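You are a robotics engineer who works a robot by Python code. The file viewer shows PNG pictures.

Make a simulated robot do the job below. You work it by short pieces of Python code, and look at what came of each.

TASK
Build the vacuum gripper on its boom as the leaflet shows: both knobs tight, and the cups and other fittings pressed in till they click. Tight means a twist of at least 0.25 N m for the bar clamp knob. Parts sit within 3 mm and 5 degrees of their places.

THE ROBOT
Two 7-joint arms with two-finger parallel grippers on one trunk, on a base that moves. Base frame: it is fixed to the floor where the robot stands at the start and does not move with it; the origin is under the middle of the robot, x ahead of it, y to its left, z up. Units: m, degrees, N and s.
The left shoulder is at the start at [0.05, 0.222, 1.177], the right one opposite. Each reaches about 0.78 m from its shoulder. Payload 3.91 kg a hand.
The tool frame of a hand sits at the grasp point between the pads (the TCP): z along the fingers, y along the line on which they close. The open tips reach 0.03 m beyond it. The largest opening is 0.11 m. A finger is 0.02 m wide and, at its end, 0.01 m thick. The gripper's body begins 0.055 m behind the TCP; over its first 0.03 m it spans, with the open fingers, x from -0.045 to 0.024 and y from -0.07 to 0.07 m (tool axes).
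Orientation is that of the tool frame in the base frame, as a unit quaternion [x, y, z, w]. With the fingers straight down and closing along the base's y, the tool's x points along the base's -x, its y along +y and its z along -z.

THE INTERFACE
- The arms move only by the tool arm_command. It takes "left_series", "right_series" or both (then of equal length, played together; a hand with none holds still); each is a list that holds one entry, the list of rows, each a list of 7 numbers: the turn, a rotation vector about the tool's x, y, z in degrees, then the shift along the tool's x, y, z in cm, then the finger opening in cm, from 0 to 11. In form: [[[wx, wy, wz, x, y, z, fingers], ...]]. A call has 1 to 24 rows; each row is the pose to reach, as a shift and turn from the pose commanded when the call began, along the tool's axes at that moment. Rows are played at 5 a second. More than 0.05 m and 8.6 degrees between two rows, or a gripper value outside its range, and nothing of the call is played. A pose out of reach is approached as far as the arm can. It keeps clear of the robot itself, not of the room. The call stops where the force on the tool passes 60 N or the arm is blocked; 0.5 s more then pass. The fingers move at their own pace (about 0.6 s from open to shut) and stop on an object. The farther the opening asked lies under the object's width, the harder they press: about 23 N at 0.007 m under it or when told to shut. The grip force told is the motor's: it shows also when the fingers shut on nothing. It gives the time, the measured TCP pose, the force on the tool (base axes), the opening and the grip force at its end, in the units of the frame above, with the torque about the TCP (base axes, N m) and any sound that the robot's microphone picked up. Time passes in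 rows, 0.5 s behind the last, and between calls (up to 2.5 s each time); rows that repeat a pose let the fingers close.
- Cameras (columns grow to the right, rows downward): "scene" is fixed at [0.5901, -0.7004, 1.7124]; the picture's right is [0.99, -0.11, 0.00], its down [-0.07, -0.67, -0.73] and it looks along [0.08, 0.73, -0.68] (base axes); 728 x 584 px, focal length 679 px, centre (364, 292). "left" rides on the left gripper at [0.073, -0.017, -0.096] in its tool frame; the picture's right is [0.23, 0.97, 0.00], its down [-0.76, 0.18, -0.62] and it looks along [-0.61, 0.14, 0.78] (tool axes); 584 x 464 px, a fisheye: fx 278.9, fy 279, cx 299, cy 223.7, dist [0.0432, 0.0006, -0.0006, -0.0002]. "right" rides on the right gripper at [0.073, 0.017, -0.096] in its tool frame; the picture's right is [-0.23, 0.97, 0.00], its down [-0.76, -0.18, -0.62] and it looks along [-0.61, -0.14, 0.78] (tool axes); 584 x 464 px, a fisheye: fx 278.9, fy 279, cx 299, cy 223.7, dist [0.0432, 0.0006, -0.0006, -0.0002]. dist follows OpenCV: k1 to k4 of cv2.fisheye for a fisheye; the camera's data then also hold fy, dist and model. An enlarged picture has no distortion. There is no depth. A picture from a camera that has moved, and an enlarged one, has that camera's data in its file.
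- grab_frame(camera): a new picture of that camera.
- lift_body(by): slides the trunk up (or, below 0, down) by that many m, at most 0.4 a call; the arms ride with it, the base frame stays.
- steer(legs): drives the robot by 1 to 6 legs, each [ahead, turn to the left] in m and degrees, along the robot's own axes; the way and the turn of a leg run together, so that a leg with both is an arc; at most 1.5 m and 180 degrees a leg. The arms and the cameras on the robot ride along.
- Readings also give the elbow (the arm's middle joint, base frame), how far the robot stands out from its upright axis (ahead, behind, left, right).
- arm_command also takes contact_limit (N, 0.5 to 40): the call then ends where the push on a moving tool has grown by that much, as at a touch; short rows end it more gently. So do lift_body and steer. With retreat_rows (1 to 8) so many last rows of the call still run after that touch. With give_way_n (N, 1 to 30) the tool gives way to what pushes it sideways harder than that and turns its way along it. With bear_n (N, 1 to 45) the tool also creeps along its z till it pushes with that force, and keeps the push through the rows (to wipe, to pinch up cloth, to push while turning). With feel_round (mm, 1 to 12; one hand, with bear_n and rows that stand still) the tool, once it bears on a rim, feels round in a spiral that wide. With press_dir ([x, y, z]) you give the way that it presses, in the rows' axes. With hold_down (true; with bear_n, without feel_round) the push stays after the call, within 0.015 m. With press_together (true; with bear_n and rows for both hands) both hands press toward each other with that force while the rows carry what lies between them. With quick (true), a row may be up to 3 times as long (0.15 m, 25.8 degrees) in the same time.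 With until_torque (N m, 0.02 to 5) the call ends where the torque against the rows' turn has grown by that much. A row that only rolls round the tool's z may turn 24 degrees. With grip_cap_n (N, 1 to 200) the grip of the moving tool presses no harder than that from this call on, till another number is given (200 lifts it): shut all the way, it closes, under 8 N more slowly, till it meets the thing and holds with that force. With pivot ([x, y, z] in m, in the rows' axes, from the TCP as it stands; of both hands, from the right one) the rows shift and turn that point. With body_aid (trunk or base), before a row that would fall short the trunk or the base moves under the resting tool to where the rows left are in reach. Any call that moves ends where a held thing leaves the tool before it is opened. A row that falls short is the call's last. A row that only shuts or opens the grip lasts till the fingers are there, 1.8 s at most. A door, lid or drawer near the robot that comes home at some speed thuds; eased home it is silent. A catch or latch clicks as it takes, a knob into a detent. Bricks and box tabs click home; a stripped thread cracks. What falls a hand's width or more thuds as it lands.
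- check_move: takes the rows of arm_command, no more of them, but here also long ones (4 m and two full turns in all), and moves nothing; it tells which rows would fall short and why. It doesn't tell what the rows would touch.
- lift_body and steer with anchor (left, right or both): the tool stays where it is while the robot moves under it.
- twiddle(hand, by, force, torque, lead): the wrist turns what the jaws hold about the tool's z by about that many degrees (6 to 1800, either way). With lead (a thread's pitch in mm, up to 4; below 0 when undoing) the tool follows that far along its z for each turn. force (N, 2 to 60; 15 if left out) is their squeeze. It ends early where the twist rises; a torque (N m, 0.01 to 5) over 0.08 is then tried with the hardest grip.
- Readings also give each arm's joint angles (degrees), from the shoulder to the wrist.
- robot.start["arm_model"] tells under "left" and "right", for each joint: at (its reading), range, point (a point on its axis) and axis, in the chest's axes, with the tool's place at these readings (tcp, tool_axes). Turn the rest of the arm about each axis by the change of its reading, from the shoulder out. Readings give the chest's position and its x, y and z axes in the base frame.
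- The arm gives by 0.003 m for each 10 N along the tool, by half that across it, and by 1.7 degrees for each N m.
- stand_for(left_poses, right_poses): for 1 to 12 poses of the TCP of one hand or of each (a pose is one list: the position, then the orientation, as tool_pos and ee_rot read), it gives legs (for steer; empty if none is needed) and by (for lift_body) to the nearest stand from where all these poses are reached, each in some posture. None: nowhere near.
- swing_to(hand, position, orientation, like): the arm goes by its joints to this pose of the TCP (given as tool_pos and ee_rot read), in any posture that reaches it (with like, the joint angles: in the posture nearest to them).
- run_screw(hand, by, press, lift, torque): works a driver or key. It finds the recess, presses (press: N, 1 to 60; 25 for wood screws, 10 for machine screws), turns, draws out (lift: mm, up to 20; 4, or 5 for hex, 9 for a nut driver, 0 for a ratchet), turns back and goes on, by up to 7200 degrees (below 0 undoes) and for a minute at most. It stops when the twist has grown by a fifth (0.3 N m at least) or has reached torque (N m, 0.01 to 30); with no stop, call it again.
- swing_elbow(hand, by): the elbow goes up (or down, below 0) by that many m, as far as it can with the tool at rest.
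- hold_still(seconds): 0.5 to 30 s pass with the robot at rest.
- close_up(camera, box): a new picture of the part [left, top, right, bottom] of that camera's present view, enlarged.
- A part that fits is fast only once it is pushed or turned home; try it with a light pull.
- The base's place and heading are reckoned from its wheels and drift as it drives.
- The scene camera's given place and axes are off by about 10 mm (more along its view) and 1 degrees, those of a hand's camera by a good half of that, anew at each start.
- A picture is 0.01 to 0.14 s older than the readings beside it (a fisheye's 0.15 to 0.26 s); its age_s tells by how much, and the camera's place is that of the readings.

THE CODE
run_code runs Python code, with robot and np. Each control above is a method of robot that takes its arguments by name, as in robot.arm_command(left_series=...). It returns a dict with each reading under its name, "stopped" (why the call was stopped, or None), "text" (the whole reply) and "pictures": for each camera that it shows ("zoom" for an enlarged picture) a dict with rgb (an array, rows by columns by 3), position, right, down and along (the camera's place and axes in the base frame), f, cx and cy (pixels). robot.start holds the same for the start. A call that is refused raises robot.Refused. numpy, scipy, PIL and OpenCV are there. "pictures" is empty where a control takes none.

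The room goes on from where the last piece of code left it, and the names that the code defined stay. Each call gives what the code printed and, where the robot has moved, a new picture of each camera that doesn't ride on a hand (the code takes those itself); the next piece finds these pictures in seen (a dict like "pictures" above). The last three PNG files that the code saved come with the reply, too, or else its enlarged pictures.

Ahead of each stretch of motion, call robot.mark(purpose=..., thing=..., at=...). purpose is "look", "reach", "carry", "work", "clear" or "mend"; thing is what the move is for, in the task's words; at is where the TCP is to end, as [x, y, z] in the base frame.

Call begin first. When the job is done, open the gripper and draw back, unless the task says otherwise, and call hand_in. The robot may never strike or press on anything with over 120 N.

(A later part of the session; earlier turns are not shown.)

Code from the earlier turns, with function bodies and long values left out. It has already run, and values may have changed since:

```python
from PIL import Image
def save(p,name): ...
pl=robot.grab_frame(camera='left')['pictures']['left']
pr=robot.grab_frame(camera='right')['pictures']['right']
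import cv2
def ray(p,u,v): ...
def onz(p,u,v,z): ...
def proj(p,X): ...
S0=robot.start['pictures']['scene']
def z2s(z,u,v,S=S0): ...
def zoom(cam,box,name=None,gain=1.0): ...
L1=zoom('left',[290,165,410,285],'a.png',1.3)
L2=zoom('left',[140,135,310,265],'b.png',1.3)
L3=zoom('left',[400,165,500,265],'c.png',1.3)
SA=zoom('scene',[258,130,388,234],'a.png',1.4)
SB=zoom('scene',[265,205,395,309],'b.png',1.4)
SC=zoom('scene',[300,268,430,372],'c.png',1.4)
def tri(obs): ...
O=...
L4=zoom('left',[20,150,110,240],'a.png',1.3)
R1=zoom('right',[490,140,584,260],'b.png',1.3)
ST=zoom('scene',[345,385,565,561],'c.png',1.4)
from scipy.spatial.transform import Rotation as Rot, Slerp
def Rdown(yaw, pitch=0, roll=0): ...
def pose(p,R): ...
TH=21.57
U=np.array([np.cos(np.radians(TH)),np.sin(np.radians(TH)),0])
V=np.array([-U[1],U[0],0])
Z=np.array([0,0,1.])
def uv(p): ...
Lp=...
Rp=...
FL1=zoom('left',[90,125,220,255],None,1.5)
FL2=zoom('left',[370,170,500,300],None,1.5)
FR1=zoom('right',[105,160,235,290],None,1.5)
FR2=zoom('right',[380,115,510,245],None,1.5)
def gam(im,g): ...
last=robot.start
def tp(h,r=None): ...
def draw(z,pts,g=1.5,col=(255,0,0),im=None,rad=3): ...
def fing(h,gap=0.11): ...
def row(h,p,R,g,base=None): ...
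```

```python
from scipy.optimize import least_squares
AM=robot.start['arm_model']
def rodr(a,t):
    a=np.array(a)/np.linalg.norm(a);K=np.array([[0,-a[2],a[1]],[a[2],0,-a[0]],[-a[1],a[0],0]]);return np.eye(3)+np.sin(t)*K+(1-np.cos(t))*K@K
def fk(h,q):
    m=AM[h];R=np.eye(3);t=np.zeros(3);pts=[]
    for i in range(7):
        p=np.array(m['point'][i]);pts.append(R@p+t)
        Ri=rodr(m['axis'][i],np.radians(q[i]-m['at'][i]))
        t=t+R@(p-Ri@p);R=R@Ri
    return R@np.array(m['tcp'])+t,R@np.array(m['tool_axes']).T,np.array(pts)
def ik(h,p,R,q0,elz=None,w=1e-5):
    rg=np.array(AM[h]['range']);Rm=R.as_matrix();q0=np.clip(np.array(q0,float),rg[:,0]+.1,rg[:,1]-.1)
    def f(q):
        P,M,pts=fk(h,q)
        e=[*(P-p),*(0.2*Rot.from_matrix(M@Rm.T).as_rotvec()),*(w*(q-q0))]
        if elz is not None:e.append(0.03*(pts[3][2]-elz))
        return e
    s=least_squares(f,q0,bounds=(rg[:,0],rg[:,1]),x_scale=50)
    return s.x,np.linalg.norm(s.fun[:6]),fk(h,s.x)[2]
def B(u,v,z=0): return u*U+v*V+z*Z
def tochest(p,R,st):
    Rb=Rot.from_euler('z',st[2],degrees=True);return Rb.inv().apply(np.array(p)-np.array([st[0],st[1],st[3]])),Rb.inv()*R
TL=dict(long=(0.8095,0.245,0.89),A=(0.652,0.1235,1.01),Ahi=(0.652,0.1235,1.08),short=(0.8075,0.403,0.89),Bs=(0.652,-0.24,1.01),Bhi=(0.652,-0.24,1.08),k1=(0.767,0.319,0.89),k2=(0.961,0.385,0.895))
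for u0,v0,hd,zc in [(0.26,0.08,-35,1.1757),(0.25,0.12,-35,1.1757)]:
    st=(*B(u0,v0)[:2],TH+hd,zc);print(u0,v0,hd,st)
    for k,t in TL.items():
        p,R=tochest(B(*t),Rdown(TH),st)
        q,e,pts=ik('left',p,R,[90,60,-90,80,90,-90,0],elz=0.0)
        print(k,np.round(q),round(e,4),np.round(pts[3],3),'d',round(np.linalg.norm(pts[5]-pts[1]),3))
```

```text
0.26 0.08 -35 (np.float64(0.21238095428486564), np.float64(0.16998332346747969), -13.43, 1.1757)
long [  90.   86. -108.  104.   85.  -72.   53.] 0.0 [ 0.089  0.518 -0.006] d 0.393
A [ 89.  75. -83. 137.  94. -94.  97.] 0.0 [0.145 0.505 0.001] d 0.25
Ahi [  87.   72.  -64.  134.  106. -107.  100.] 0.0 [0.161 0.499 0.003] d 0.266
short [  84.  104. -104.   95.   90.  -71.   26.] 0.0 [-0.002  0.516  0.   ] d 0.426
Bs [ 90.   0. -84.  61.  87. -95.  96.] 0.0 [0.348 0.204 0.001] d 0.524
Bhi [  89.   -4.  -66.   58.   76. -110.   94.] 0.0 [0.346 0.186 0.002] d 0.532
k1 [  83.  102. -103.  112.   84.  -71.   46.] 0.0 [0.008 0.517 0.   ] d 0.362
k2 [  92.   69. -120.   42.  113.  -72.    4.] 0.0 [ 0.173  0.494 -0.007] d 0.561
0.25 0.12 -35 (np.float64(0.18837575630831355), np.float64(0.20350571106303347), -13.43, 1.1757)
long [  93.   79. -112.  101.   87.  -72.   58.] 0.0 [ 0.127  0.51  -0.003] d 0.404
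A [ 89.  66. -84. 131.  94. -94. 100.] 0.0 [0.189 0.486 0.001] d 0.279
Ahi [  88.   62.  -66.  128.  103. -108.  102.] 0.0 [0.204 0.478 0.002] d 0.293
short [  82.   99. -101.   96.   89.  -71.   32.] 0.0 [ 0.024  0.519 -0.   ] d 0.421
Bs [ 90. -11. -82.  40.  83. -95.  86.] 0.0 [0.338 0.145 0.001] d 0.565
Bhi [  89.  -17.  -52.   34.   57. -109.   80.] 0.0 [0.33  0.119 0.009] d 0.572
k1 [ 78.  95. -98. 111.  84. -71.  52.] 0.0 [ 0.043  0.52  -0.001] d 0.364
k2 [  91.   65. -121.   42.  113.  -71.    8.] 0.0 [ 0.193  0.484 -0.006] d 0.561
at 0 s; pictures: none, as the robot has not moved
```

```python
def sim_legs(st,legs):
    x,y,h=st
    for L,t in legs:
        c=L*np.sinc(np.radians(t)/2/np.pi);a=np.radians(h+t/2);x+=c*np.cos(a);y+=c*np.sin(a);h+=t
    return np.array([x,y,h])
goal=np.array([*B(0.26,0.085)[:2],TH-36])
s=least_squares(lambda a:(sim_legs((0,0,0),[[0.05,a[0]],[a[1],0],[0.07,a[2]]])-goal)*[1,1,.01],[45,.15,-60]).x
print(s,goal)
def show(r,h=None):
    global last
    last=r
    ks=['t','stopped']+[f'{x}_{k}' for x in ([h] if h else ['left','right']) for k in('tool_pos','ee_rot','wrist_force','ft_torque','finger_gap','grasp_force','joint angles')]+['robot x, y, heading','chest position']
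    print({k:(r[k].tolist() if hasattr(r.get(k),'tolist') else r.get(k)) for k in ks})
    print('\n'.join(l for l in r['text'].split('\n') if not l.startswith(('t:','left_','right_','trunk travel','robot x','stands out','chest '))))
robot.mark(purpose='reach',thing='long bar',at=[0.6624,0.5257,0.89])
r=robot.steer(legs=[[0.05,float(s[0])],[float(s[1]),0.0]]);print(r['text']);last=r
pl1=robot.grab_frame(camera='left')['pictures']['left']; pr1=robot.grab_frame(camera='right')['pictures']['right']
Image.fromarray(np.hstack([pl1['rgb'],pr1['rgb']])).save('a.png')
```

```text
[ 51.7463   0.1686 -66.1763] [  0.2105   0.1746 -14.43  ]
t: 4.1
left_tool_pos: [0.1761, 0.6175, 1.2397]
left_ee_rot: [-0.437, 0.899, 0.0, 0.0]
left_wrist_force: [-0.7, 0.1, -0.2]
left_ft_torque: [-0.01, 0.02, -0.01]
left_finger_gap: 0.1101
left_grasp_force: 0.2
left_joint angles: [-25.9, 133.3, 52.2, 96.2, 130.5, -100.4, 38.9]
left_elbow: [-0.0933, 0.5414, 1.3644]
right_tool_pos: [0.6721, 0.1997, 1.1486]
right_ee_rot: [-0.437, 0.899, 0.0, -0.001]
right_wrist_force: [-0.4, 0.2, -0.1]
right_ft_torque: [-0.02, -0.01, 0.0]
right_finger_gap: 0.1098
right_grasp_force: 0.0
right_joint angles: [-8.9, 116.2, 22.1, 106.0, 118.3, -93.6, 24.0]
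right_elbow: [0.5858, -0.0775, 1.3104]
trunk travel left (down, up): [-0.419, 0.064]
robot x, y, heading: [0.1498, 0.1527, 51.7]
stands out: [0.432, 0.293, 0.502, 0.557]
chest position: [0.1485, 0.1538, 1.177]
chest axes: [[0.6169, 0.7871, -0.0004], [-0.7871, 0.6169, 0.0], [0.0002, 0.0003, 1.0]]
at 4 s; pictures: scene, a.png
```

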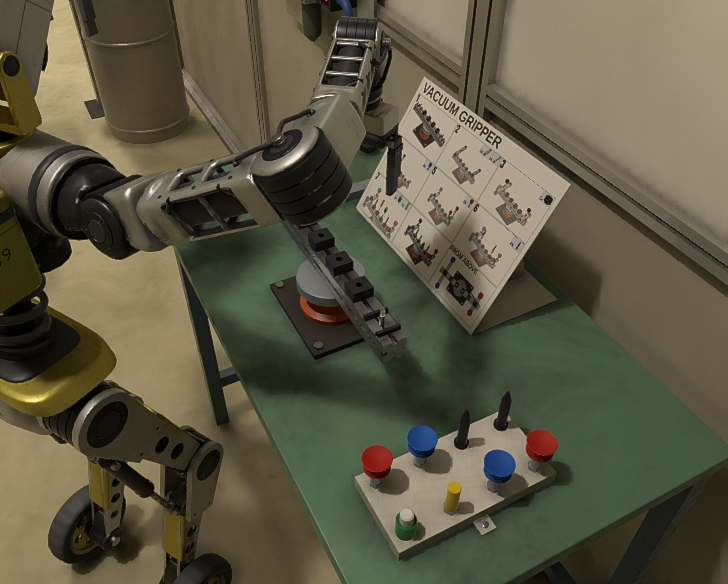

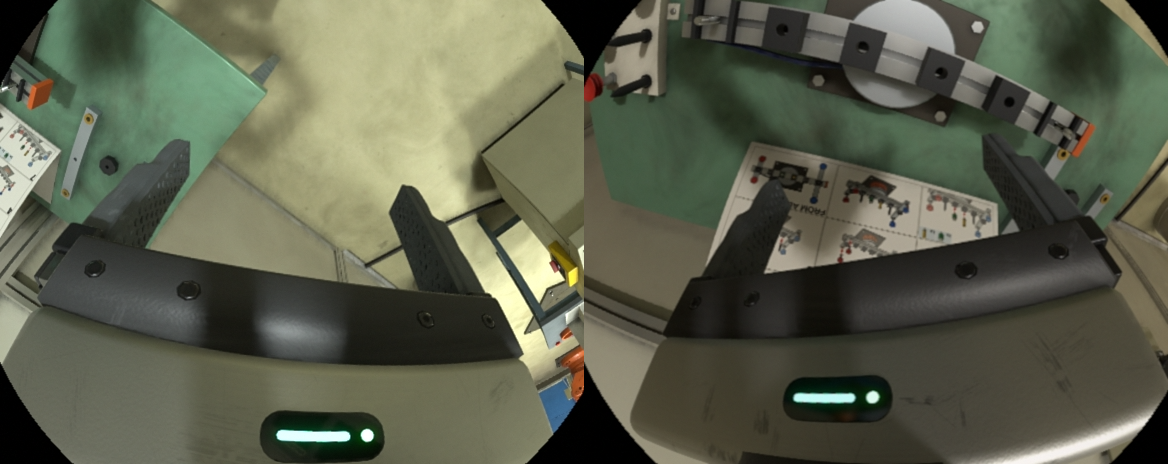

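```python
r1=last
for z in (0.74,0.78,0.82,0.86):
    print(z,'col',onz(S0,22,345,z),[np.round(tochest(onz(S0,*c,z),Rot.identity(),(0.1485,0.1538,51.9,0))[0][:2],3) for c in [(116,360),(100,390),(80,327),(40,415)]])
RA=zoom('right',[390,50,530,190],'a.png',1.6)
RB=zoom('right',[160,0,380,120],'b.png',1.6)
RC=zoom('right',[80,0,220,80],'c.png',1.6)
```

```text
0.74 col [0.0244 0.267  0.74  ] [array([ 0.082, -0.017]), array([ 0.015, -0.048]), array([0.106, 0.11 ]), array([-0.08 , -0.001])]
0.78 col [0.0477 0.2272 0.78  ] [array([ 0.062, -0.052]), array([-0.002, -0.082]), array([0.085, 0.07 ]), array([-0.093, -0.037])]
0.82 col [0.071  0.1874 0.82  ] [array([ 0.042, -0.088]), array([-0.019, -0.116]), array([0.064, 0.029]), array([-0.107, -0.073])]
0.86 col [0.0942 0.1476 0.86  ] [array([ 0.023, -0.123]), array([-0.036, -0.15 ]), array([ 0.043, -0.011]), array([-0.12 , -0.109])]
at 4 s; pictures: a.png, b.png, c.png
```

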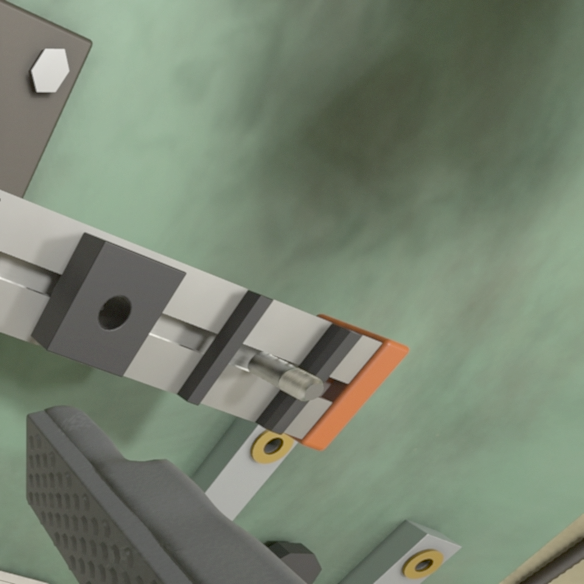

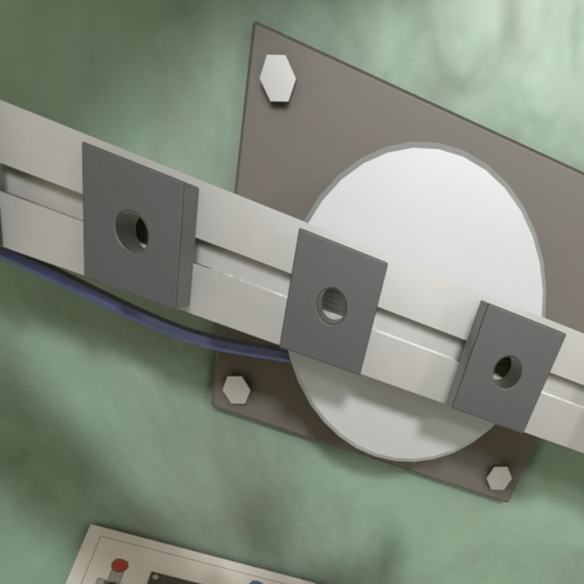

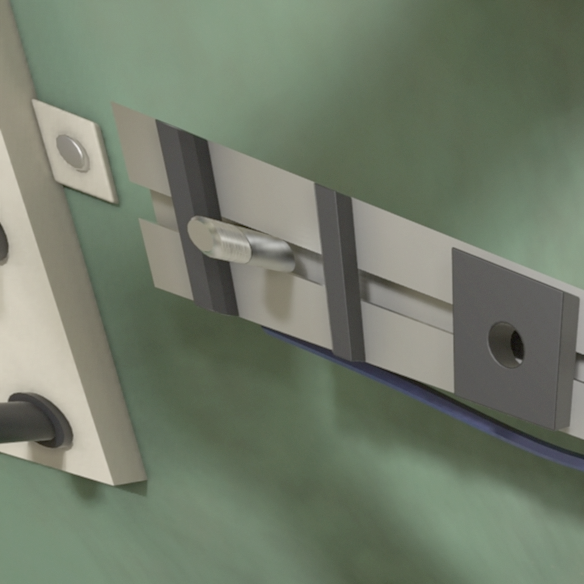

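```python
LK=zoom('left',[40,95,150,205],'b.png',1.6)
r=robot.steer(legs=[[0.077,float(s[2])]]);show(r)
pl2=robot.grab_frame(camera='left')['pictures']['left']; pr2=robot.grab_frame(camera='right')['pictures']['right']
Image.fromarray(np.hstack([pl2['rgb'],pr2['rgb']])).save('a.png')
```

```text
{'t': 7.5, 'stopped': None, 'left_tool_pos': [0.6557, 0.3332, 1.2391], 'left_ee_rot': [0.13, 0.992, 0.0, 0.0], 'left_wrist_force': [0.0, 0.6, 0.1], 'left_ft_torque': [-0.02, 0.02, -0.01], 'left_finger_gap': 0.1101, 'left_grasp_force': 0.1, 'left_joint angles': [-26.0, 133.3, 52.1, 96.1, 130.5, -100.4, 38.8], 'right_tool_pos': [0.462, -0.2876, 1.1479], 'right_ee_rot': [0.13, 0.992, 0.0, 0.0], 'right_wrist_force': [-0.5, 0.5, -1.2], 'right_ft_torque': [-0.01, -0.02, 0.03], 'right_finger_gap': 0.1098, 'right_grasp_force': 0.0, 'right_joint angles': [-8.8, 116.1, 22.0, 106.1, 118.2, -93.6, 24.1], 'robot x, y, heading': [0.2171, 0.1798, -15.1], 'chest position': [0.2152, 0.1768, 1.1754]}
at 7 s; pictures: scene, b.png, a.png
```

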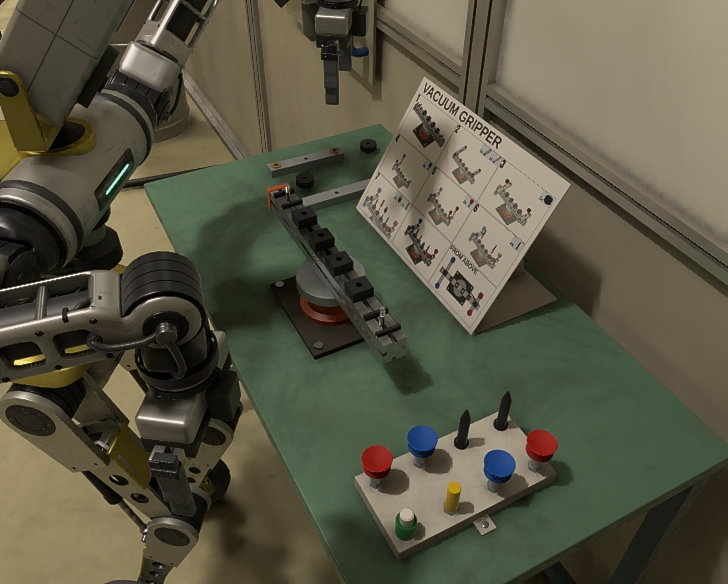

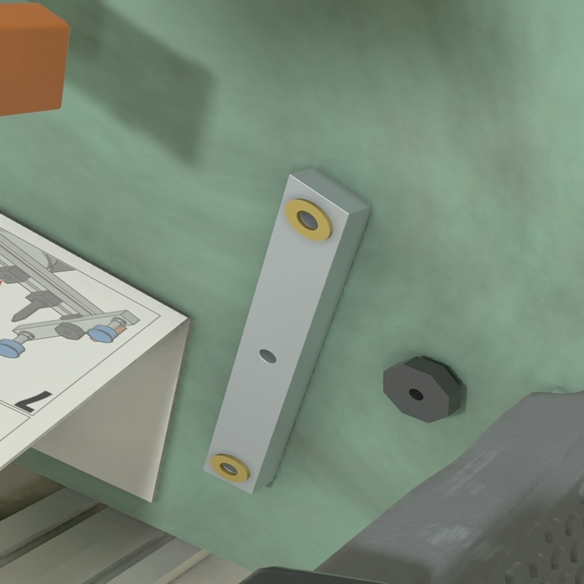

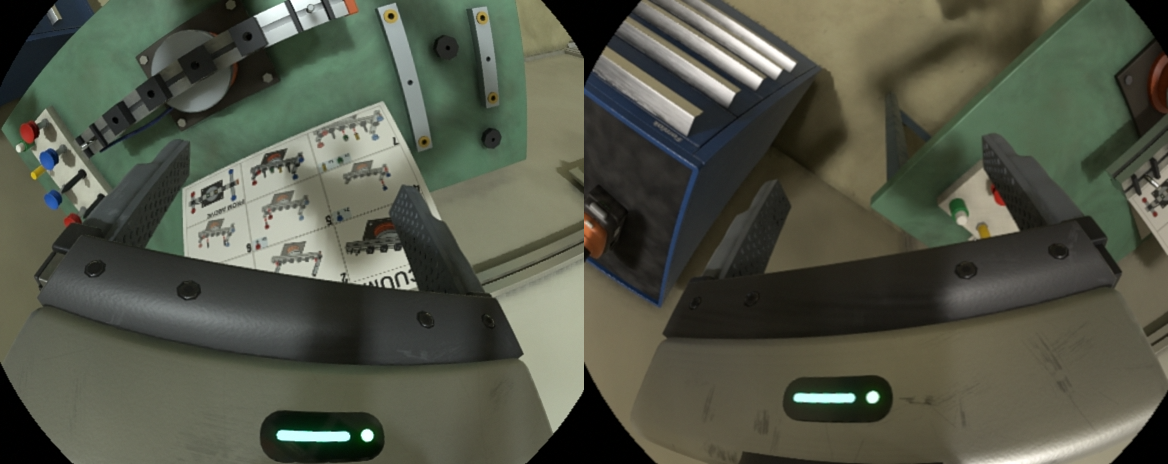

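```python
from scipy import ndimage as ndi
CAL={'left':np.zeros(6),'right':np.zeros(6),'scene':np.zeros(6)}   # rotvec(rad), shift(m) in the given camera's axes
def Gpose(p):
    M=np.stack([p['right'],p['down'],p['along']],1);return np.array(p['position'],float),Rot.from_matrix(M)
def corr(p,cam,c=None):
    c=CAL[cam] if c is None else c
    o,R=Gpose(p);o=o+R.apply(c[3:6]);M=(R*Rot.from_rotvec(c[:3])).as_matrix()
    q=dict(p);q.update(position=o,right=M[:,0],down=M[:,1],along=M[:,2]);return q
def zoom_at(cam,base,X,half=None):
    half=half or (60 if cam=='scene' else 42)
    pc=corr(base,cam)
    if np.dot(np.array(X)-pc['position'],pc['along'])<0.01: return None
    u,v=proj(pc,X)[0];Hh,Ww=base['rgb'].shape[:2]
    if not(2<u<Ww-2 and 2<v<Hh-2): return None
    hv=half*0.8 if cam=='scene' else half
    return zoom(cam,[max(0,u-half),max(0,v-hv),min(Ww,u+half),min(Hh,v+hv)])
def rect(pc,X,half=0.02,res=1e-4,e1=None,e2=None):
    e1=-V if e1 is None else e1;e2=-U if e2 is None else e2
    n=int(round(half/res));g=np.arange(-n,n+1)*res
    P=np.array(X)+g[None,:,None]*e1+g[:,None,None]*e2
    q=proj(pc,P.reshape(-1,3)).reshape(len(g),len(g),2).astype(np.float32)
    return cv2.remap(pc['rgb'],q[...,0],q[...,1],cv2.INTER_CUBIC,borderMode=cv2.BORDER_REPLICATE),n
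def fitcirc(im,rad,search,tol=0.08):
    g=np.log(ndi.gaussian_filter(im.astype(float),(2,2,0))+12)
    gy,gx=np.gradient(g,axis=(0,1));n=im.shape[0]//2
    Jxx=(gx*gx).sum(2);Jyy=(gy*gy).sum(2);Jxy=(gx*gy).sum(2);m=np.sqrt(Jxx+Jyy)+1e-9
    w=np.tanh(m/0.03)/m**2;C=((Jxx-Jyy)*w).astype(np.float32);S_=(2*Jxy*w).astype(np.float32)
    best=(-1,)
    yy,xx=np.mgrid[:im.shape[0],:im.shape[1]];mask=(xx-n)**2+(yy-n)**2<=search**2
    for r_ in rad*np.linspace(1-tol,1+tol,7):
        k=int(r_+4);y,x=np.mgrid[-k:k+1,-k:k+1];a=np.arctan2(y,x);K=np.exp(-(np.hypot(x,y)-r_)**2/2);K/=K.sum()
        sc=cv2.filter2D(C,-1,(K*np.cos(2*a)).astype(np.float32))+cv2.filter2D(S_,-1,(K*np.sin(2*a)).astype(np.float32))
        sc[~mask]=-1;i=np.unravel_index(sc.argmax(),sc.shape)
        if sc[i]>best[0]:best=(sc[i],i[1],i[0],r_)
    sc,cx,cy,r_=best
    a=np.linspace(0,2*np.pi,90,endpoint=False);t=np.arange(-5,5.01,.25)
    for it in range(2):
        X_=cx+(r_+t[None])*np.cos(a)[:,None];Y_=cy+(r_+t[None])*np.sin(a)[:,None]
        e=sum((ndi.map_coordinates(gx[...,c],[Y_,X_],order=1)*np.cos(a)[:,None]+ndi.map_coordinates(gy[...,c],[Y_,X_],order=1)*np.sin(a)[:,None])**2 for c in range(3))
        j=e.argmax(1);ii=np.arange(len(a));px,py=X_[ii,j],Y_[ii,j];ww=np.tanh(np.sqrt(e[ii,j])/0.03)*((j>0)&(j<len(t)-1))
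        cx,cy,r_=least_squares(lambda z:np.r_[ww*(np.hypot(px-z[0],py-z[1])-z[2]),0.3*(z[2]-r_)],[cx,cy,r_],loss='soft_l1',f_scale=.7).x
    return cx,cy,r_,sc
P={'b1':(0.5883,0.2835,0.9985),'b2':(0.6142,0.2175,0.9985),'b3':(0.6404,0.1517,0.9985),'b4':(0.6665,0.0857,0.9985),
'longC':(0.6624,0.5257,0.873),'longN':(0.5554,0.4821,0.876),'longF':(0.7691,0.5691,0.876),
'shortC':(0.6025,0.6717,0.873),'shortN':(0.5333,0.646,0.876),'shortF':(0.6712,0.6974,0.876),
'k1':(0.596,0.579,0.88),'k2':(0.7522,0.712,0.88),'studA':(0.5607,0.3547,1.0117),'studB':(0.6948,0.017,1.0117)}
P={k:np.array(v) for k,v in P.items()}
RAD={k:(0.0053 if k[0]=='b' or k[-1] in 'NF' else 0.0046 if k[-1]=='C' else 0.0043 if k[0]=='k' else 0.003) for k in P}
VIEWS={}
def montage(ims,name,cols=5):
    if not ims:return
    h,w=ims[0].shape[:2];cols=min(cols,len(ims));rows=-(-len(ims)//cols);M=np.zeros((rows*h,cols*w,3),np.uint8)
    for i,m in enumerate(ims):M[i//cols*h:i//cols*h+h,i%cols*w:i%cols*w+w]=m
    Image.fromarray(M).save(name)
def fitfeat(vn,k,search=0.012,X=None,half=None):
    vw=VIEWS[vn];z=vw['z'][k];pc=corr(z,vw['cam']);X=P[k] if X is None else X
    half=half or search+RAD[k]+0.004
    im,n=rect(pc,X,half);cx,cy,r_,sc=fitcirc(im,RAD[k]/1e-4,search/1e-4)
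    Xf=X-(cx-n)*1e-4*V-(cy-n)*1e-4*U;u,v=proj(pc,Xf)[0]
    d=np.array([(u-z['cx'])/z['f'],(v-z['cy'])/z['f'],1]);vw['obs'][k]=d/np.linalg.norm(d);vw['X'][k]=Xf
    s_=260/im.shape[0];t=cv2.resize(gam(im,1.7),(260,260),interpolation=cv2.INTER_AREA)
    for a in np.linspace(0,2*np.pi,16,endpoint=False):cv2.circle(t,(int(((cx+.5+r_*np.cos(a))*s_-.5)*16),int(((cy+.5+r_*np.sin(a))*s_-.5)*16)),16,(255,0,0),-1,cv2.LINE_AA,4)
    cv2.putText(t,f'{vn} {k} r{r_/10:.2f} s{sc:.2f}',(3,14),0,.45,(255,255,0),1,cv2.LINE_AA)
    return t,Xf
def view(vn,cam,keys,stand,name='a.png',search=0.012,quiet=False):
    base=robot.grab_frame(camera=cam)['pictures'][cam]
    vw=VIEWS[vn]=dict(cam=cam,base=base,G=Gpose(base),z={},obs={},X={},stand=stand,read=last);ims=[]
    for k in keys:
        try: z=zoom_at(cam,base,P[k])
        except robot.Refused as e: print(k,e);continue
        if z is None: continue
        vw['z'][k]=z;t,Xf=fitfeat(vn,k,search);ims.append(t)
        if not quiet: print(k,'duv mm',np.round(1000*uv(Xf-P[k])[:2],1),end='; ')
    print();montage(ims,name);return vw
view('L2','left',list(P),2,'a.png')
view('S','scene',list(P),0,'b.png',0.008);
```

```text
b1 duv mm [-8.7 -4.4]; b2 duv mm [-8.4 -4.4]; b3 duv mm [-8.5 -4.2]; b4 duv mm [-8.6 -4.1]; longC duv mm [-8.9 -7.5]; longN duv mm [-7.2 -6.3]; longF duv mm [-9.7 -8.4]; shortC duv mm [-9.1 -8.4]; shortN duv mm [-9.2 -8.6]; shortF duv mm [-9.7 -8.7]; k1 duv mm [-7.8 -3.8]; k2 duv mm [-7.2 -1.9]; studA duv mm [-9.3 -5. ]; studB duv mm [-2.5  4. ]; 
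b1 duv mm [1.3 1. ]; b2 duv mm [1.2 0.9]; b3 duv mm [0.8 0.7]; b4 duv mm [0.7 0.7]; longC duv mm [0.  0.4]; longN duv mm [-6.5 -1.9]; longF duv mm [-2.9  5.9]; shortC duv mm [-0.2 -0.2]; shortN duv mm [1.1 1.1]; shortF duv mm [-0.7 -1. ]; k1 duv mm [0.2 0.4]; k2 duv mm [-0.1  0.2]; studA duv mm [1.6 2.4]; studB duv mm [ 0.  -0.1];
at 7 s; pictures: a.png, b.png
```

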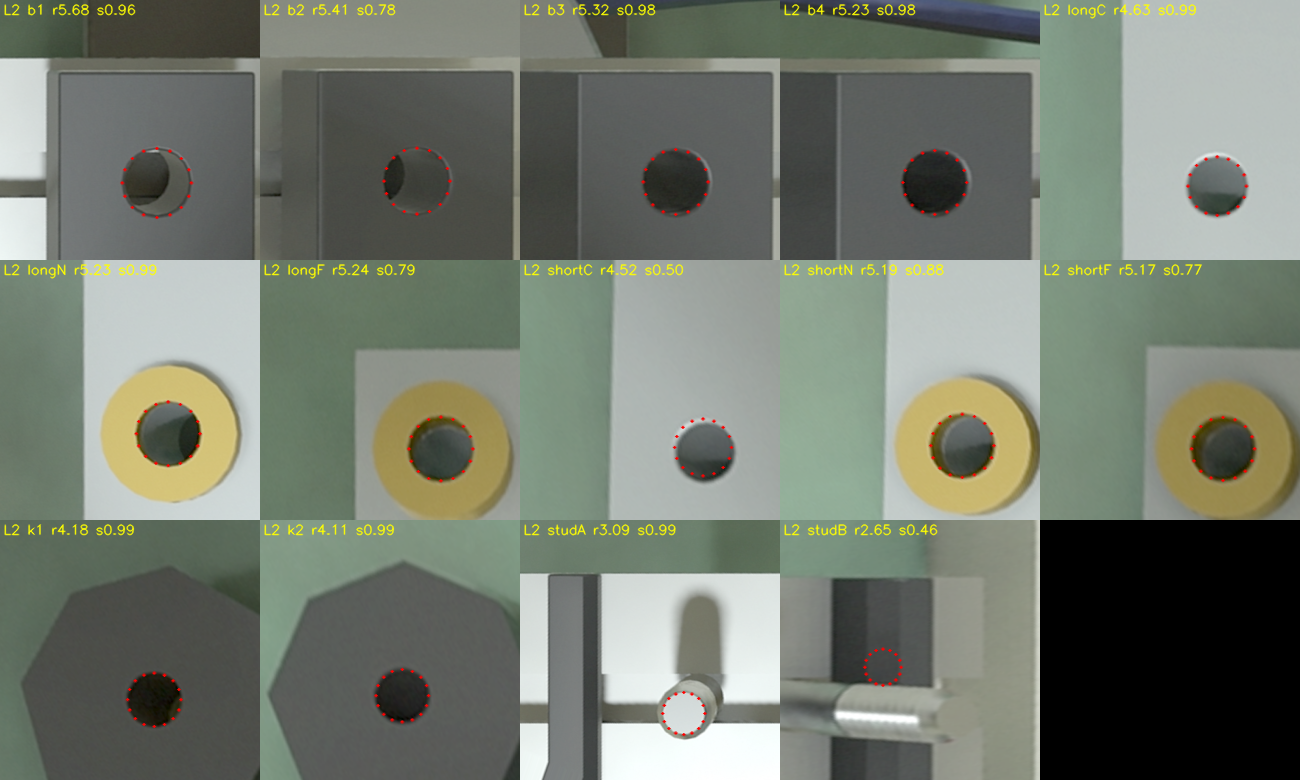

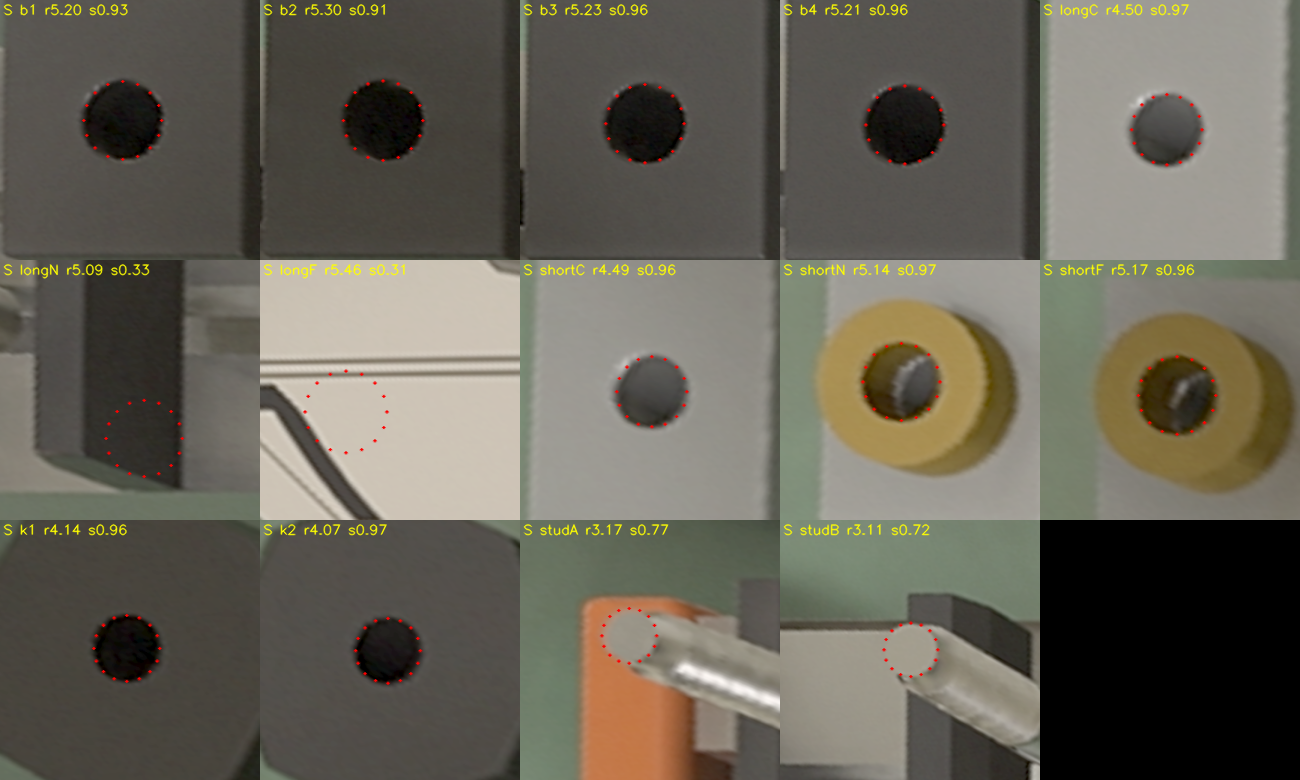

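```python
def drop(vn,*ks):
    for k in ks: VIEWS[vn]['obs'].pop(k,None)
drop('S','longN','longF')
ims=[fitfeat('L2','shortC',0.003,P['shortC']+B(-.0095,-.0087))[0],fitfeat('L2','studB',0.003,P['studB']+B(-.0108,-.0055))[0]]
def oldview(vn,cam,stand,items):
    z0=items[0][1]
    VIEWS[vn]=dict(cam=cam,base=z0,G=Gpose(z0),z={},obs={},X={},stand=stand)
    for k,z,u,v in items:
        VIEWS[vn]['z'][k]=z;ims.append(fitfeat(vn,k,0.002,onz(corr(z,cam),u,v,P[k][2]))[0])
oldview('L0','left',0,[('studA',L1,184,302),('longC',L1,436.5,344),('longN',L1,448,146),('longF',L1,430,508),('shortN',L3,279,232.5),('b1',L2,493.5,386.5),('b2',L2,360.5,401.5),('b3',L2,232,417),('b4',L2,106.5,432)])
oldview('L1','left',1,[('longN',LK,309,220),('longC',LK,267,356),('longF',LK,229,467),('k1',LK,416,394)])
oldview('R1','right',1,[('b1',RA,115,312),('studA',RA,312,389),('b2',RB,508,372),('b3',RB,332,304),('b4',RB,132,230),('studB',RC,201,235)])
montage(ims,'a.png',6)
FZ={}
FZ['l-']=zoom('left',[140,120,215,195]);FZ['l+']=zoom('left',[372,170,447,245])
FZ['r-']=zoom('right',[150,165,225,240]);FZ['r+']=zoom('right',[380,120,455,195])
montage([gam(FZ[k]['rgb'],1.6) for k in FZ],'b.png',2)
print([(z['f'],z['rgb'].shape) for z in FZ.values()])
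```

```text
[(1669.4, (584, 584, 3)), (1835.9, (584, 584, 3)), (1823.1, (584, 584, 3)), (1684.5, (584, 584, 3))]
at 7 s; pictures: a.png, b.png
```

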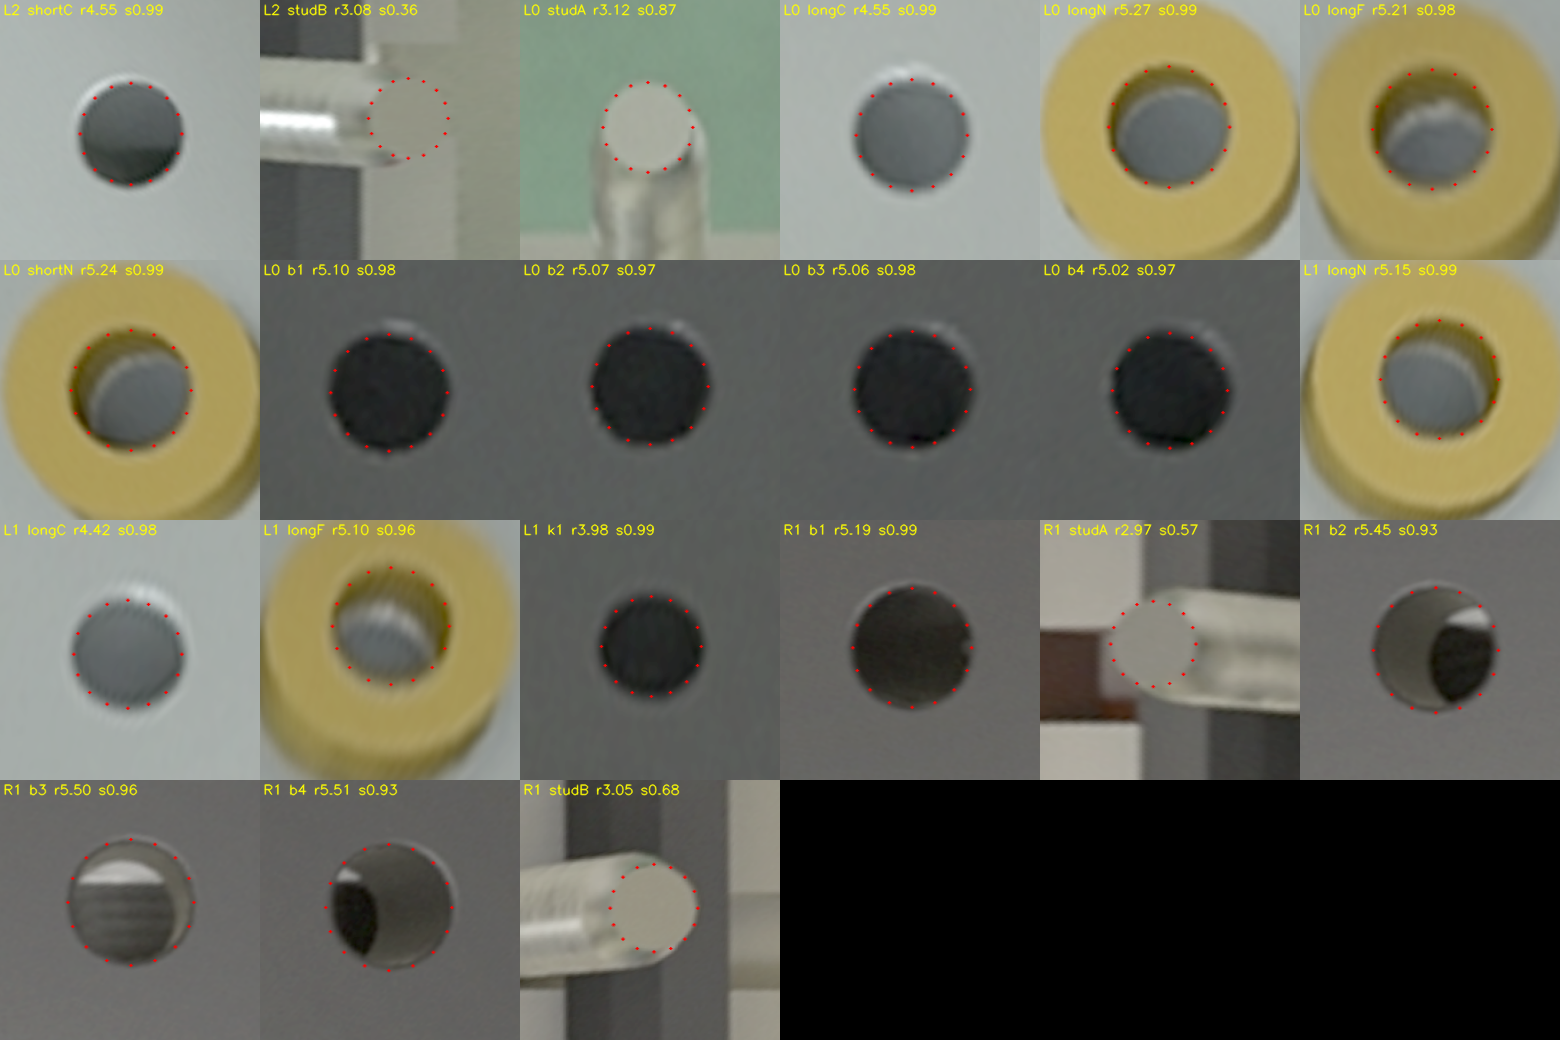

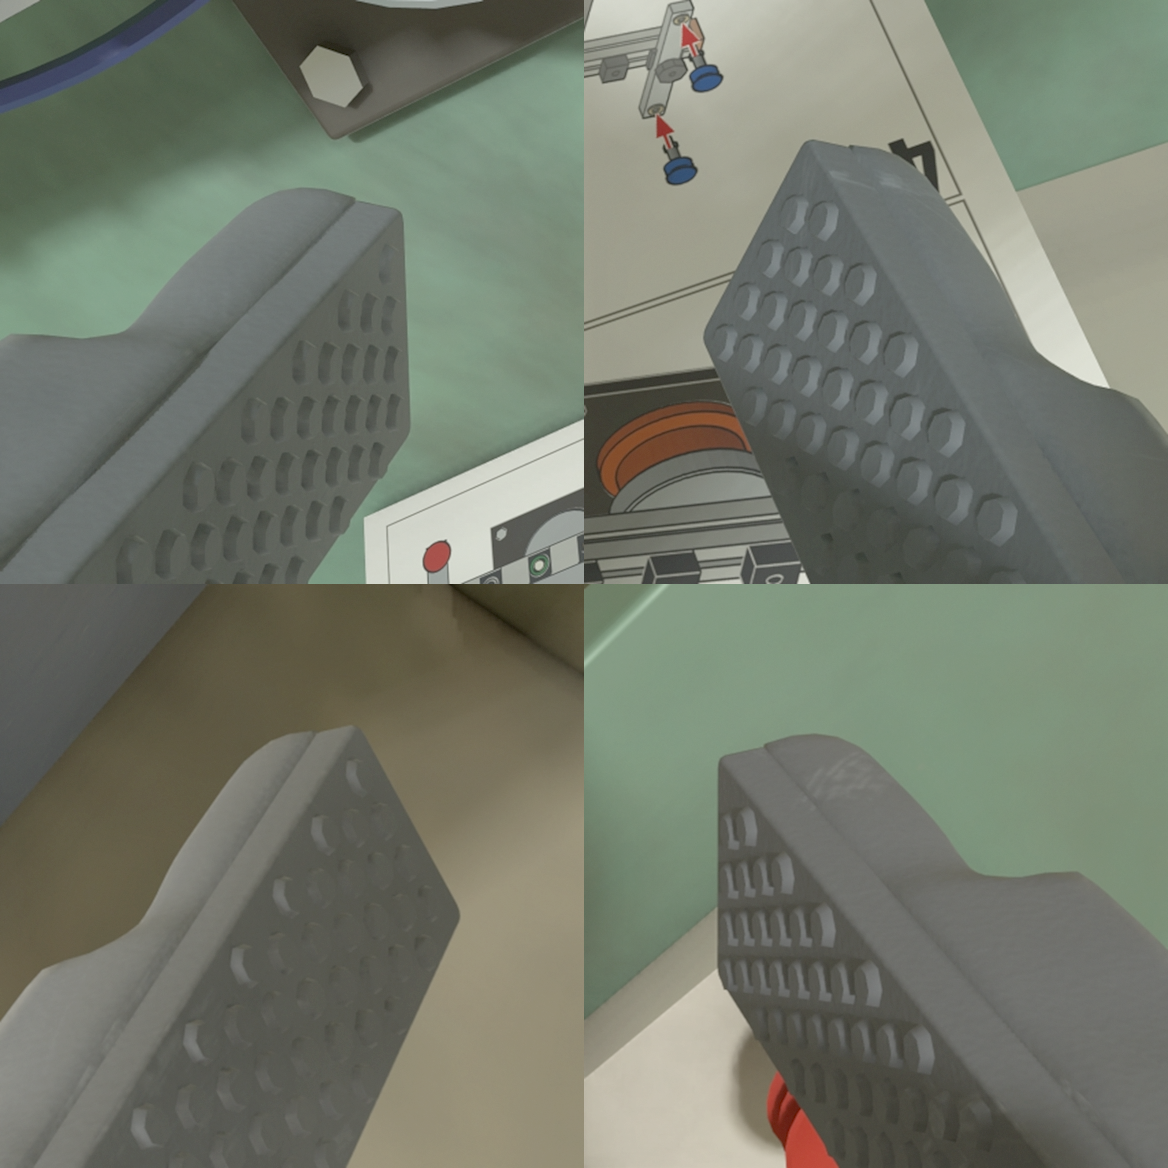

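```python
def fkw(h,r):
    p,M,_=fk(h,r[h+'_joint angles']);C=np.array(r['chest axes']).T
    return np.array(r['chest position'])+C@p,Rot.from_matrix(C@M)
for h,pics in (('left',(pl,pl1,pl2)),('right',(pr,pr1,pr2))):
    for rr,p in zip((robot.start,r1,last),pics):
        o,R=Gpose(p)
        for nm,(pt,Rt) in (('read',tp(h,rr)),('fk  ',fkw(h,rr))):
            print(h,nm,Rt.inv().apply(o-pt),(Rt.inv()*R).as_euler('ZYX',degrees=True))
print(robot.start['pictures']['left']['position'],VIEWS['L2']['G'][0],pl2['position'])
print(robot.grab_frame(camera='left')['text'])
```

```text
left read [ 0.0709 -0.0176 -0.0957] [ 76.7315   0.0921 -38.5626]
left fk   [ 0.0722 -0.0165 -0.097 ] [ 76.7677   0.0283 -38.5217]
left read [ 0.0714 -0.0173 -0.0958] [ 76.7369   0.1059 -38.6282]
left fk   [ 0.073  -0.0164 -0.0951] [ 76.8369   0.0608 -38.5114]
left read [ 0.0725 -0.0189 -0.0963] [ 76.9172  -0.0032 -38.5529]
left fk   [ 0.0716 -0.018  -0.097 ] [ 76.9224  -0.0413 -38.5453]
right read [ 0.0726  0.0173 -0.0939] [103.0821   0.1007 -38.501 ]
right fk   [ 0.0732  0.017  -0.0954] [103.0564   0.03   -38.578 ]
right read [ 0.0736  0.017  -0.0938] [103.1205  -0.0027 -38.5875]
right fk   [ 0.0731  0.0183 -0.0945] [103.2585  -0.0421 -38.5738]
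right read [ 0.073   0.0181 -0.0952] [103.1564   0.1098 -38.5661]
right fk   [ 0.0729  0.0184 -0.0969] [103.0861   0.0697 -38.6212]
[0.3117 0.2472 1.3357] [0.5808 0.3336 1.3354] [0.5808 0.3336 1.3354]
taken
at 7 s; pictures: none, as the robot has not moved
```

```python
NOM={'left':(np.array([0.073,-0.017,-0.096]),Rot.from_euler('ZYX',[76.85,0,-38.56],degrees=True)),
     'right':(np.array([0.073,0.017,-0.096]),Rot.from_euler('ZYX',[103.15,0,-38.56],degrees=True))}
def cray(z,u,v):
    d=np.array([(u-z['cx'])/z['f'],(v-z['cy'])/z['f'],1]);return d/np.linalg.norm(d)
FOBS=[('left',1,-.055,cray(FZ['l-'],402,212)),('left',-1,-.055,cray(FZ['l-'],411,430)),('left',1,.055,cray(FZ['l+'],223,137)),('left',-1,.055,cray(FZ['l+'],117,340)),
('right',1,-.055,cray(FZ['r-'],357,138)),('right',-1,-.055,cray(FZ['r-'],462,330)),('right',1,.055,cray(FZ['r+'],135,173)),('right',-1,.055,cray(FZ['r+'],134,391))]
STAND=2
ZEQ=[['b1','b2','b3','b4'],['studA','studB'],['longC','shortC'],['longN','longF','shortN','shortF'],['k1','k2']]
MID=[('longN','longC','longF'),('shortN','shortC','shortF'),('b1','b2','b3'),('b2','b3','b4')]
SOFF={};VOFF={};EXTRA=[]
def BA(sp=0.0006,sr=0.08,verbose=True):
    vs=[n for n in VIEWS if VIEWS[n]['obs']];ks=sorted({k for n in vs for k in VIEWS[n]['obs']});ki={k:i for i,k in enumerate(ks)}
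    hv=[n for n in vs if VIEWS[n]['cam']!='scene'];sts=sorted({VIEWS[n]['stand'] for n in hv}-{STAND});cams=['left','right','scene']
    P0=np.array([P[k] for k in ks])
    x0=np.r_[np.concatenate([CAL[c] for c in cams]),0.0095,P0.ravel(),np.zeros(3*len(sts)),np.zeros(6*len(hv))]
    a=19;b=a+3*len(ks);c_=b+3*len(sts)
    D={n:(np.array([ki[k] for k in VIEWS[n]['obs']]),np.array(list(VIEWS[n]['obs'].values())),VIEWS[n]['G'][0],VIEWS[n]['G'][1].as_matrix()) for n in vs}
    rv=lambda w:cv2.Rodrigues(np.array(w,float))[0]
    NM={h:NOM[h][1].as_matrix() for h in NOM};c0=np.array([0.2,0.15,0])
    def f(x,det=False):
        C={c:x[6*i:6*i+6] for i,c in enumerate(cams)};CR={c:rv(C[c][:3]) for c in C};X=x[a:b].reshape(-1,3);e=[];dd={}
        for n in vs:
            idx,d,o,R=D[n];cam=VIEWS[n]['cam']
            if cam!='scene':
                w=x[c_+6*hv.index(n):][:6];o=o+w[3:];R=rv(w[:3])@R
                if VIEWS[n]['stand']!=STAND:
                    s_=x[b+3*sts.index(VIEWS[n]['stand']):][:3];Rs=rv([0,0,s_[2]]);o=Rs@(o-c0)+c0+[s_[0],s_[1],0];R=Rs@R
            o=o+R@C[cam][3:];R=R@CR[cam]
            Y=(X[idx]-o)@R;L=np.linalg.norm(Y,axis=1)[:,None];er=(Y-d*L);dd[n]=er;e.append((er/(0.00015+0.0001*L)).ravel())
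        fe=[]
        for h,sx,y,d in FOBS:
            o=NOM[h][0]+NM[h]@C[h][3:];Y=(np.array([sx*x[18],y,0.03])-o)@(NM[h]@CR[h]);fe.append(Y-d*np.linalg.norm(Y))
        dd['fing']=np.array(fe);e.append(np.ravel(fe)/0.00025)
        for g in ZEQ:
            z=np.array([X[ki[k],2] for k in g if k in ki])
            if len(z)>1:e.append((z-z.mean())/0.0001)
        for t in MID:
            if all(k in ki for k in t):e.append(((X[ki[t[0]]]+X[ki[t[2]]])/2-X[ki[t[1]]])[:2]/0.0001)
        for k,vec,val,sg in EXTRA:e.append([(X[ki[k]]@vec-val)/sg])
        for c in cams:e.append(C[c]/(np.array([.012]*3+[.012]*3) if c=='scene' else np.array([.007]*3+[.004]*3)))
        e.append((X-P0).ravel()/0.05);e.append(x[b:c_]/np.tile([.01,.01,.02],len(sts)));e.append(x[c_:]/np.tile([np.radians(sr)]*3+[sp]*3,len(hv)))
        return dd if det else np.concatenate(e)
    s_=least_squares(f,x0,x_scale=0.001,loss='soft_l1',f_scale=2.5,max_nfev=25);x=s_.x
    for i,c in enumerate(cams):CAL[c]=x[6*i:6*i+6]
    for k in ks:P[k]=x[a:b].reshape(-1,3)[ki[k]]
    for i,n in enumerate(hv):VOFF[n]=x[c_+6*i:][:6]
    for i,n in enumerate(sts):SOFF[n]=x[b+3*i:][:3]
    sd=np.sqrt(np.diag(np.linalg.inv(s_.jac.T@s_.jac)))
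    if verbose:
        print('cost',round(s_.cost,1),'w',round(x[18],4))
        for i,c in enumerate(cams):print(c,np.round(np.degrees(CAL[c][:3]),2),np.round(1000*CAL[c][3:],1),'sd',np.round(np.degrees(sd[6*i:6*i+3]),2),np.round(1000*sd[6*i+3:6*i+6],1))
        print('stands',SOFF)
        for n,er in f(x,True).items():
            if verbose is True or n in verbose: print(n,'res',np.round(1000*np.linalg.norm(er,axis=1),1),(np.round(np.degrees(VOFF[n][:3]),2),np.round(1000*VOFF[n][3:],1)) if n in VOFF else '')
        for k in ks:
            if verbose is True or k in verbose: print(k,P[k],uv(P[k]),np.round(1000*sd[a+3*ki[k]:][:3],1))
BA()
def chest(r=None):
    r=r or last;C=np.array(r['chest axes']);c=r['chest position'];return (c[0],c[1],np.degrees(np.arctan2(C[0,1],C[0,0])),c[2])
def fromchest(p,st): return Rot.from_euler('z',st[2],degrees=True).apply(p)+np.array([st[0],st[1],st[3]])
st=chest();q0=np.array(last['left_joint angles'])
for z,elz in((1.10,0.03),(1.06,0.01)):
    p,R=tochest(B(0.79,0.24,z),Rdown(TH),st);q,e,pts=ik('left',p,R,[90,60,-90,80,90,-90,0],elz=elz);print(z,np.round(q),e)
    for t in np.linspace(0,1,9):
        pp,M,pts=fk('left',q0+t*(q-q0));print('  ',uv(fromchest(pp,st)),np.round(M[:,2],2),uv(fromchest(pts[3],st)))
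```

```text
cost 12.0 w 0.0096
left [ 0.38 -0.41  0.23] [2.  3.9 6.6] sd [0.13 0.09 0.08] [0.3 0.3 0.3]
right [-0.17 -0.   -0.  ] [2.1 6.8 0.9] sd [0.29 0.16 0.1 ] [0.5 0.7 0.4]
scene [-0.07  0.51 -0.01] [-13.6   2.1   5.2] sd [0.08 0.12 0.13] [2.6 2.1 3.7]
stands {0: array([-0.002 , -0.0016, -0.0068]), 1: array([-0.0009, -0.0031, -0.0057])}
L2 res [0.1 0.1 0.1 0.1 0.  0.1 0.1 0.  0.  0.  0.  0.  0.1 0.1] (array([0.07, 0.02, 0.02]), array([ 0. ,  0. , -0.4]))
S res [0.  0.1 0.  0.1 0.  0.1 0.  0.1 0.  0.1 0.1 0. ] 
L0 res [0.1 0.1 0.  0.  0.  0.1 0.  0.  0. ] (array([-0.05,  0.  , -0.  ]), array([-0. , -0. , -0.3]))
L1 res [0.1 0.  0.1 0. ] (array([-0.  , -0.  , -0.03]), array([-0.2, -0.1, -0. ]))
R1 res [0.  0.  0.1 0.  0.1 0.1] (array([ 0.01, -0.03, -0.01]), array([0.2, 0.1, 0.8]))
fing res [0.2 0.3 0.2 0.2 0.1 0.1 0.1 0.1] 
b1 [0.5864 0.2779 0.9985] [0.6475 0.0429 0.9985] [0.9 0.7 0.9]
b2 [0.6117 0.2125 0.9985] [ 0.647  -0.0272  0.9985] [1.  0.8 0.9]
b3 [0.637  0.1472 0.9985] [ 0.6465 -0.0972  0.9985] [1.  0.9 0.9]
b4 [0.6622 0.082  0.9985] [ 0.6459 -0.1672  0.9985] [1.1 1.  0.9]
k1 [0.5959 0.5724 0.8787] [0.7646 0.3133 0.8787] [1.2 1.1 1.2]
k2 [0.7517 0.7045 0.8787] [0.9581 0.3788 0.8787] [1.6 1.7 1.2]
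longC [0.661  0.5131 0.8763] [0.8033 0.2342 0.8763] [1.3 1.1 1.2]
longF [0.7654 0.5535 0.8796] [0.9153 0.2333 0.8796] [1.5 1.3 1.2]
longN [0.5565 0.4728 0.8796] [0.6914 0.2351 0.8796] [1.1 0.9 1.2]
shortC [0.6027 0.6559 0.8763] [0.8016 0.3884 0.8763] [1.3 1.4 1.2]
shortF [0.6705 0.6801 0.8796] [0.8736 0.386  0.8796] [1.4 1.6 1.2]
shortN [0.5349 0.6316 0.8796] [0.7297 0.3907 0.8796] [1.2 1.2 1.2]
studA [0.5594 0.348  1.0127] [0.6481 0.118  1.0127] [0.9 0.7 0.9]
studB [0.6894 0.0119 1.0127] [ 0.6455 -0.2424  1.0127] [1.2 1.2 0.9]
1.1 [ 109.   89.  -87.  110.   98. -111.   59.] 9.118012740728823e-06
   [0.7311 0.0686 1.2384] [-0.  0. -1.] [0.645  0.3363 1.3638]
   [0.7611 0.1485 1.2514] [ 0.06  0.06 -1.  ] [0.6111 0.3896 1.3617]
   [0.7743 0.2225 1.2458] [ 0.09  0.06 -0.99] [0.5832 0.4355 1.3403]
   [0.7777 0.2778 1.221 ] [ 0.09  0.02 -1.  ] [0.566  0.4699 1.3053]
   [0.778  0.3067 1.1844] [ 0.09 -0.04 -1.  ] [0.5617 0.4903 1.2643]
   [0.7792 0.3093 1.1469] [ 0.07 -0.1  -0.99] [0.57   0.4965 1.2257]
   [0.7819 0.2923 1.1178] [ 0.04 -0.12 -0.99] [0.5881 0.4907 1.1966]
   [0.7857 0.2657 1.1019] [ 0.01 -0.09 -1.  ] [0.6113 0.4764 1.1823]
   [0.79 0.24 1.1 ] [-0.  0. -1.] [0.6337 0.4586 1.1848]
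1.06 [  94.   91.  -80.  112.   96. -104.   58.] 3.060942784966666e-06
   [0.7311 0.0686 1.2384] [-0.  0. -1.] [0.645  0.3363 1.3638]
   [0.7623 0.1417 1.2448] [ 0.06  0.06 -1.  ] [0.6152 0.385  1.3615]
   [0.7787 0.2107 1.236 ] [ 0.08  0.08 -0.99] [0.5901 0.4278 1.3432]
   [0.7849 0.2645 1.2109] [ 0.08  0.06 -1.  ] [0.5732 0.4613 1.313 ]
   [0.7862 0.2962 1.1742] [ 0.07  0.01 -1.  ] [0.5666 0.4833 1.2764]
   [0.7863 0.304  1.1342] [ 0.06 -0.04 -1.  ] [0.5705 0.4932 1.2395]
   [0.7869 0.292  1.0989] [ 0.03 -0.07 -1.  ] [0.5837 0.492  1.2082]
   [0.7881 0.2677 1.0736] [ 0.01 -0.06 -1.  ] [0.6032 0.4818 1.1874]
   [0.79 0.24 1.06] [-0. -0. -1.] [0.6249 0.4662 1.18  ]
at 7 s; pictures: none, as the robot has not moved
```

```python
d=P['longF']-P['longN'];yawL=np.degrees(np.arctan2(d[1],d[0]));print(yawL)
robot.mark(purpose='reach',thing='long bar',at=[float(P['longC'][0]),float(P['longC'][1]),0.895])
r=robot.swing_to(hand='left',position=[float(x) for x in B(0.79,0.236,1.06)],orientation=[float(x) for x in Rdown(yawL).as_quat()],like=[94,91,-80,112,96,-104,58]);show(r,'left')
view('L3','left',['longC','longN','longF','shortC','shortN','shortF','k1','k2'],2,'a.png',0.004)
save(VIEWS['L3']['base'],'b.png')
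```

```text
21.11361415823304
{'t': 11.8, 'stopped': None, 'left_tool_pos': [0.6479, 0.5096, 1.0601], 'left_ee_rot': [-0.182, 0.983, -0.001, -0.001], 'left_wrist_force': [0.3, 0.3, -0.3], 'left_ft_torque': [0.03, -0.01, 0.0], 'left_finger_gap': 0.1101, 'left_grasp_force': 0.1, 'left_joint angles': [79.1, 91.0, -64.7, 112.2, 95.9, -103.2, 58.0], 'robot x, y, heading': [0.2171, 0.1797, -15.1], 'chest position': [0.2159, 0.1776, 1.1759]}

longC duv mm [-0.  -0.1]; longN duv mm [-0.4  0.7]; longF duv mm [ 0.1 -0.9]; shortC duv mm [ 0.9 -0.2]; shortN duv mm [1.  0.4]; shortF duv mm [-0.1 -1.5]; k1 duv mm [0.4 0.3]; k2 duv mm [ 0.8 -1.2];
at 12 s; pictures: scene, a.png, b.png
```

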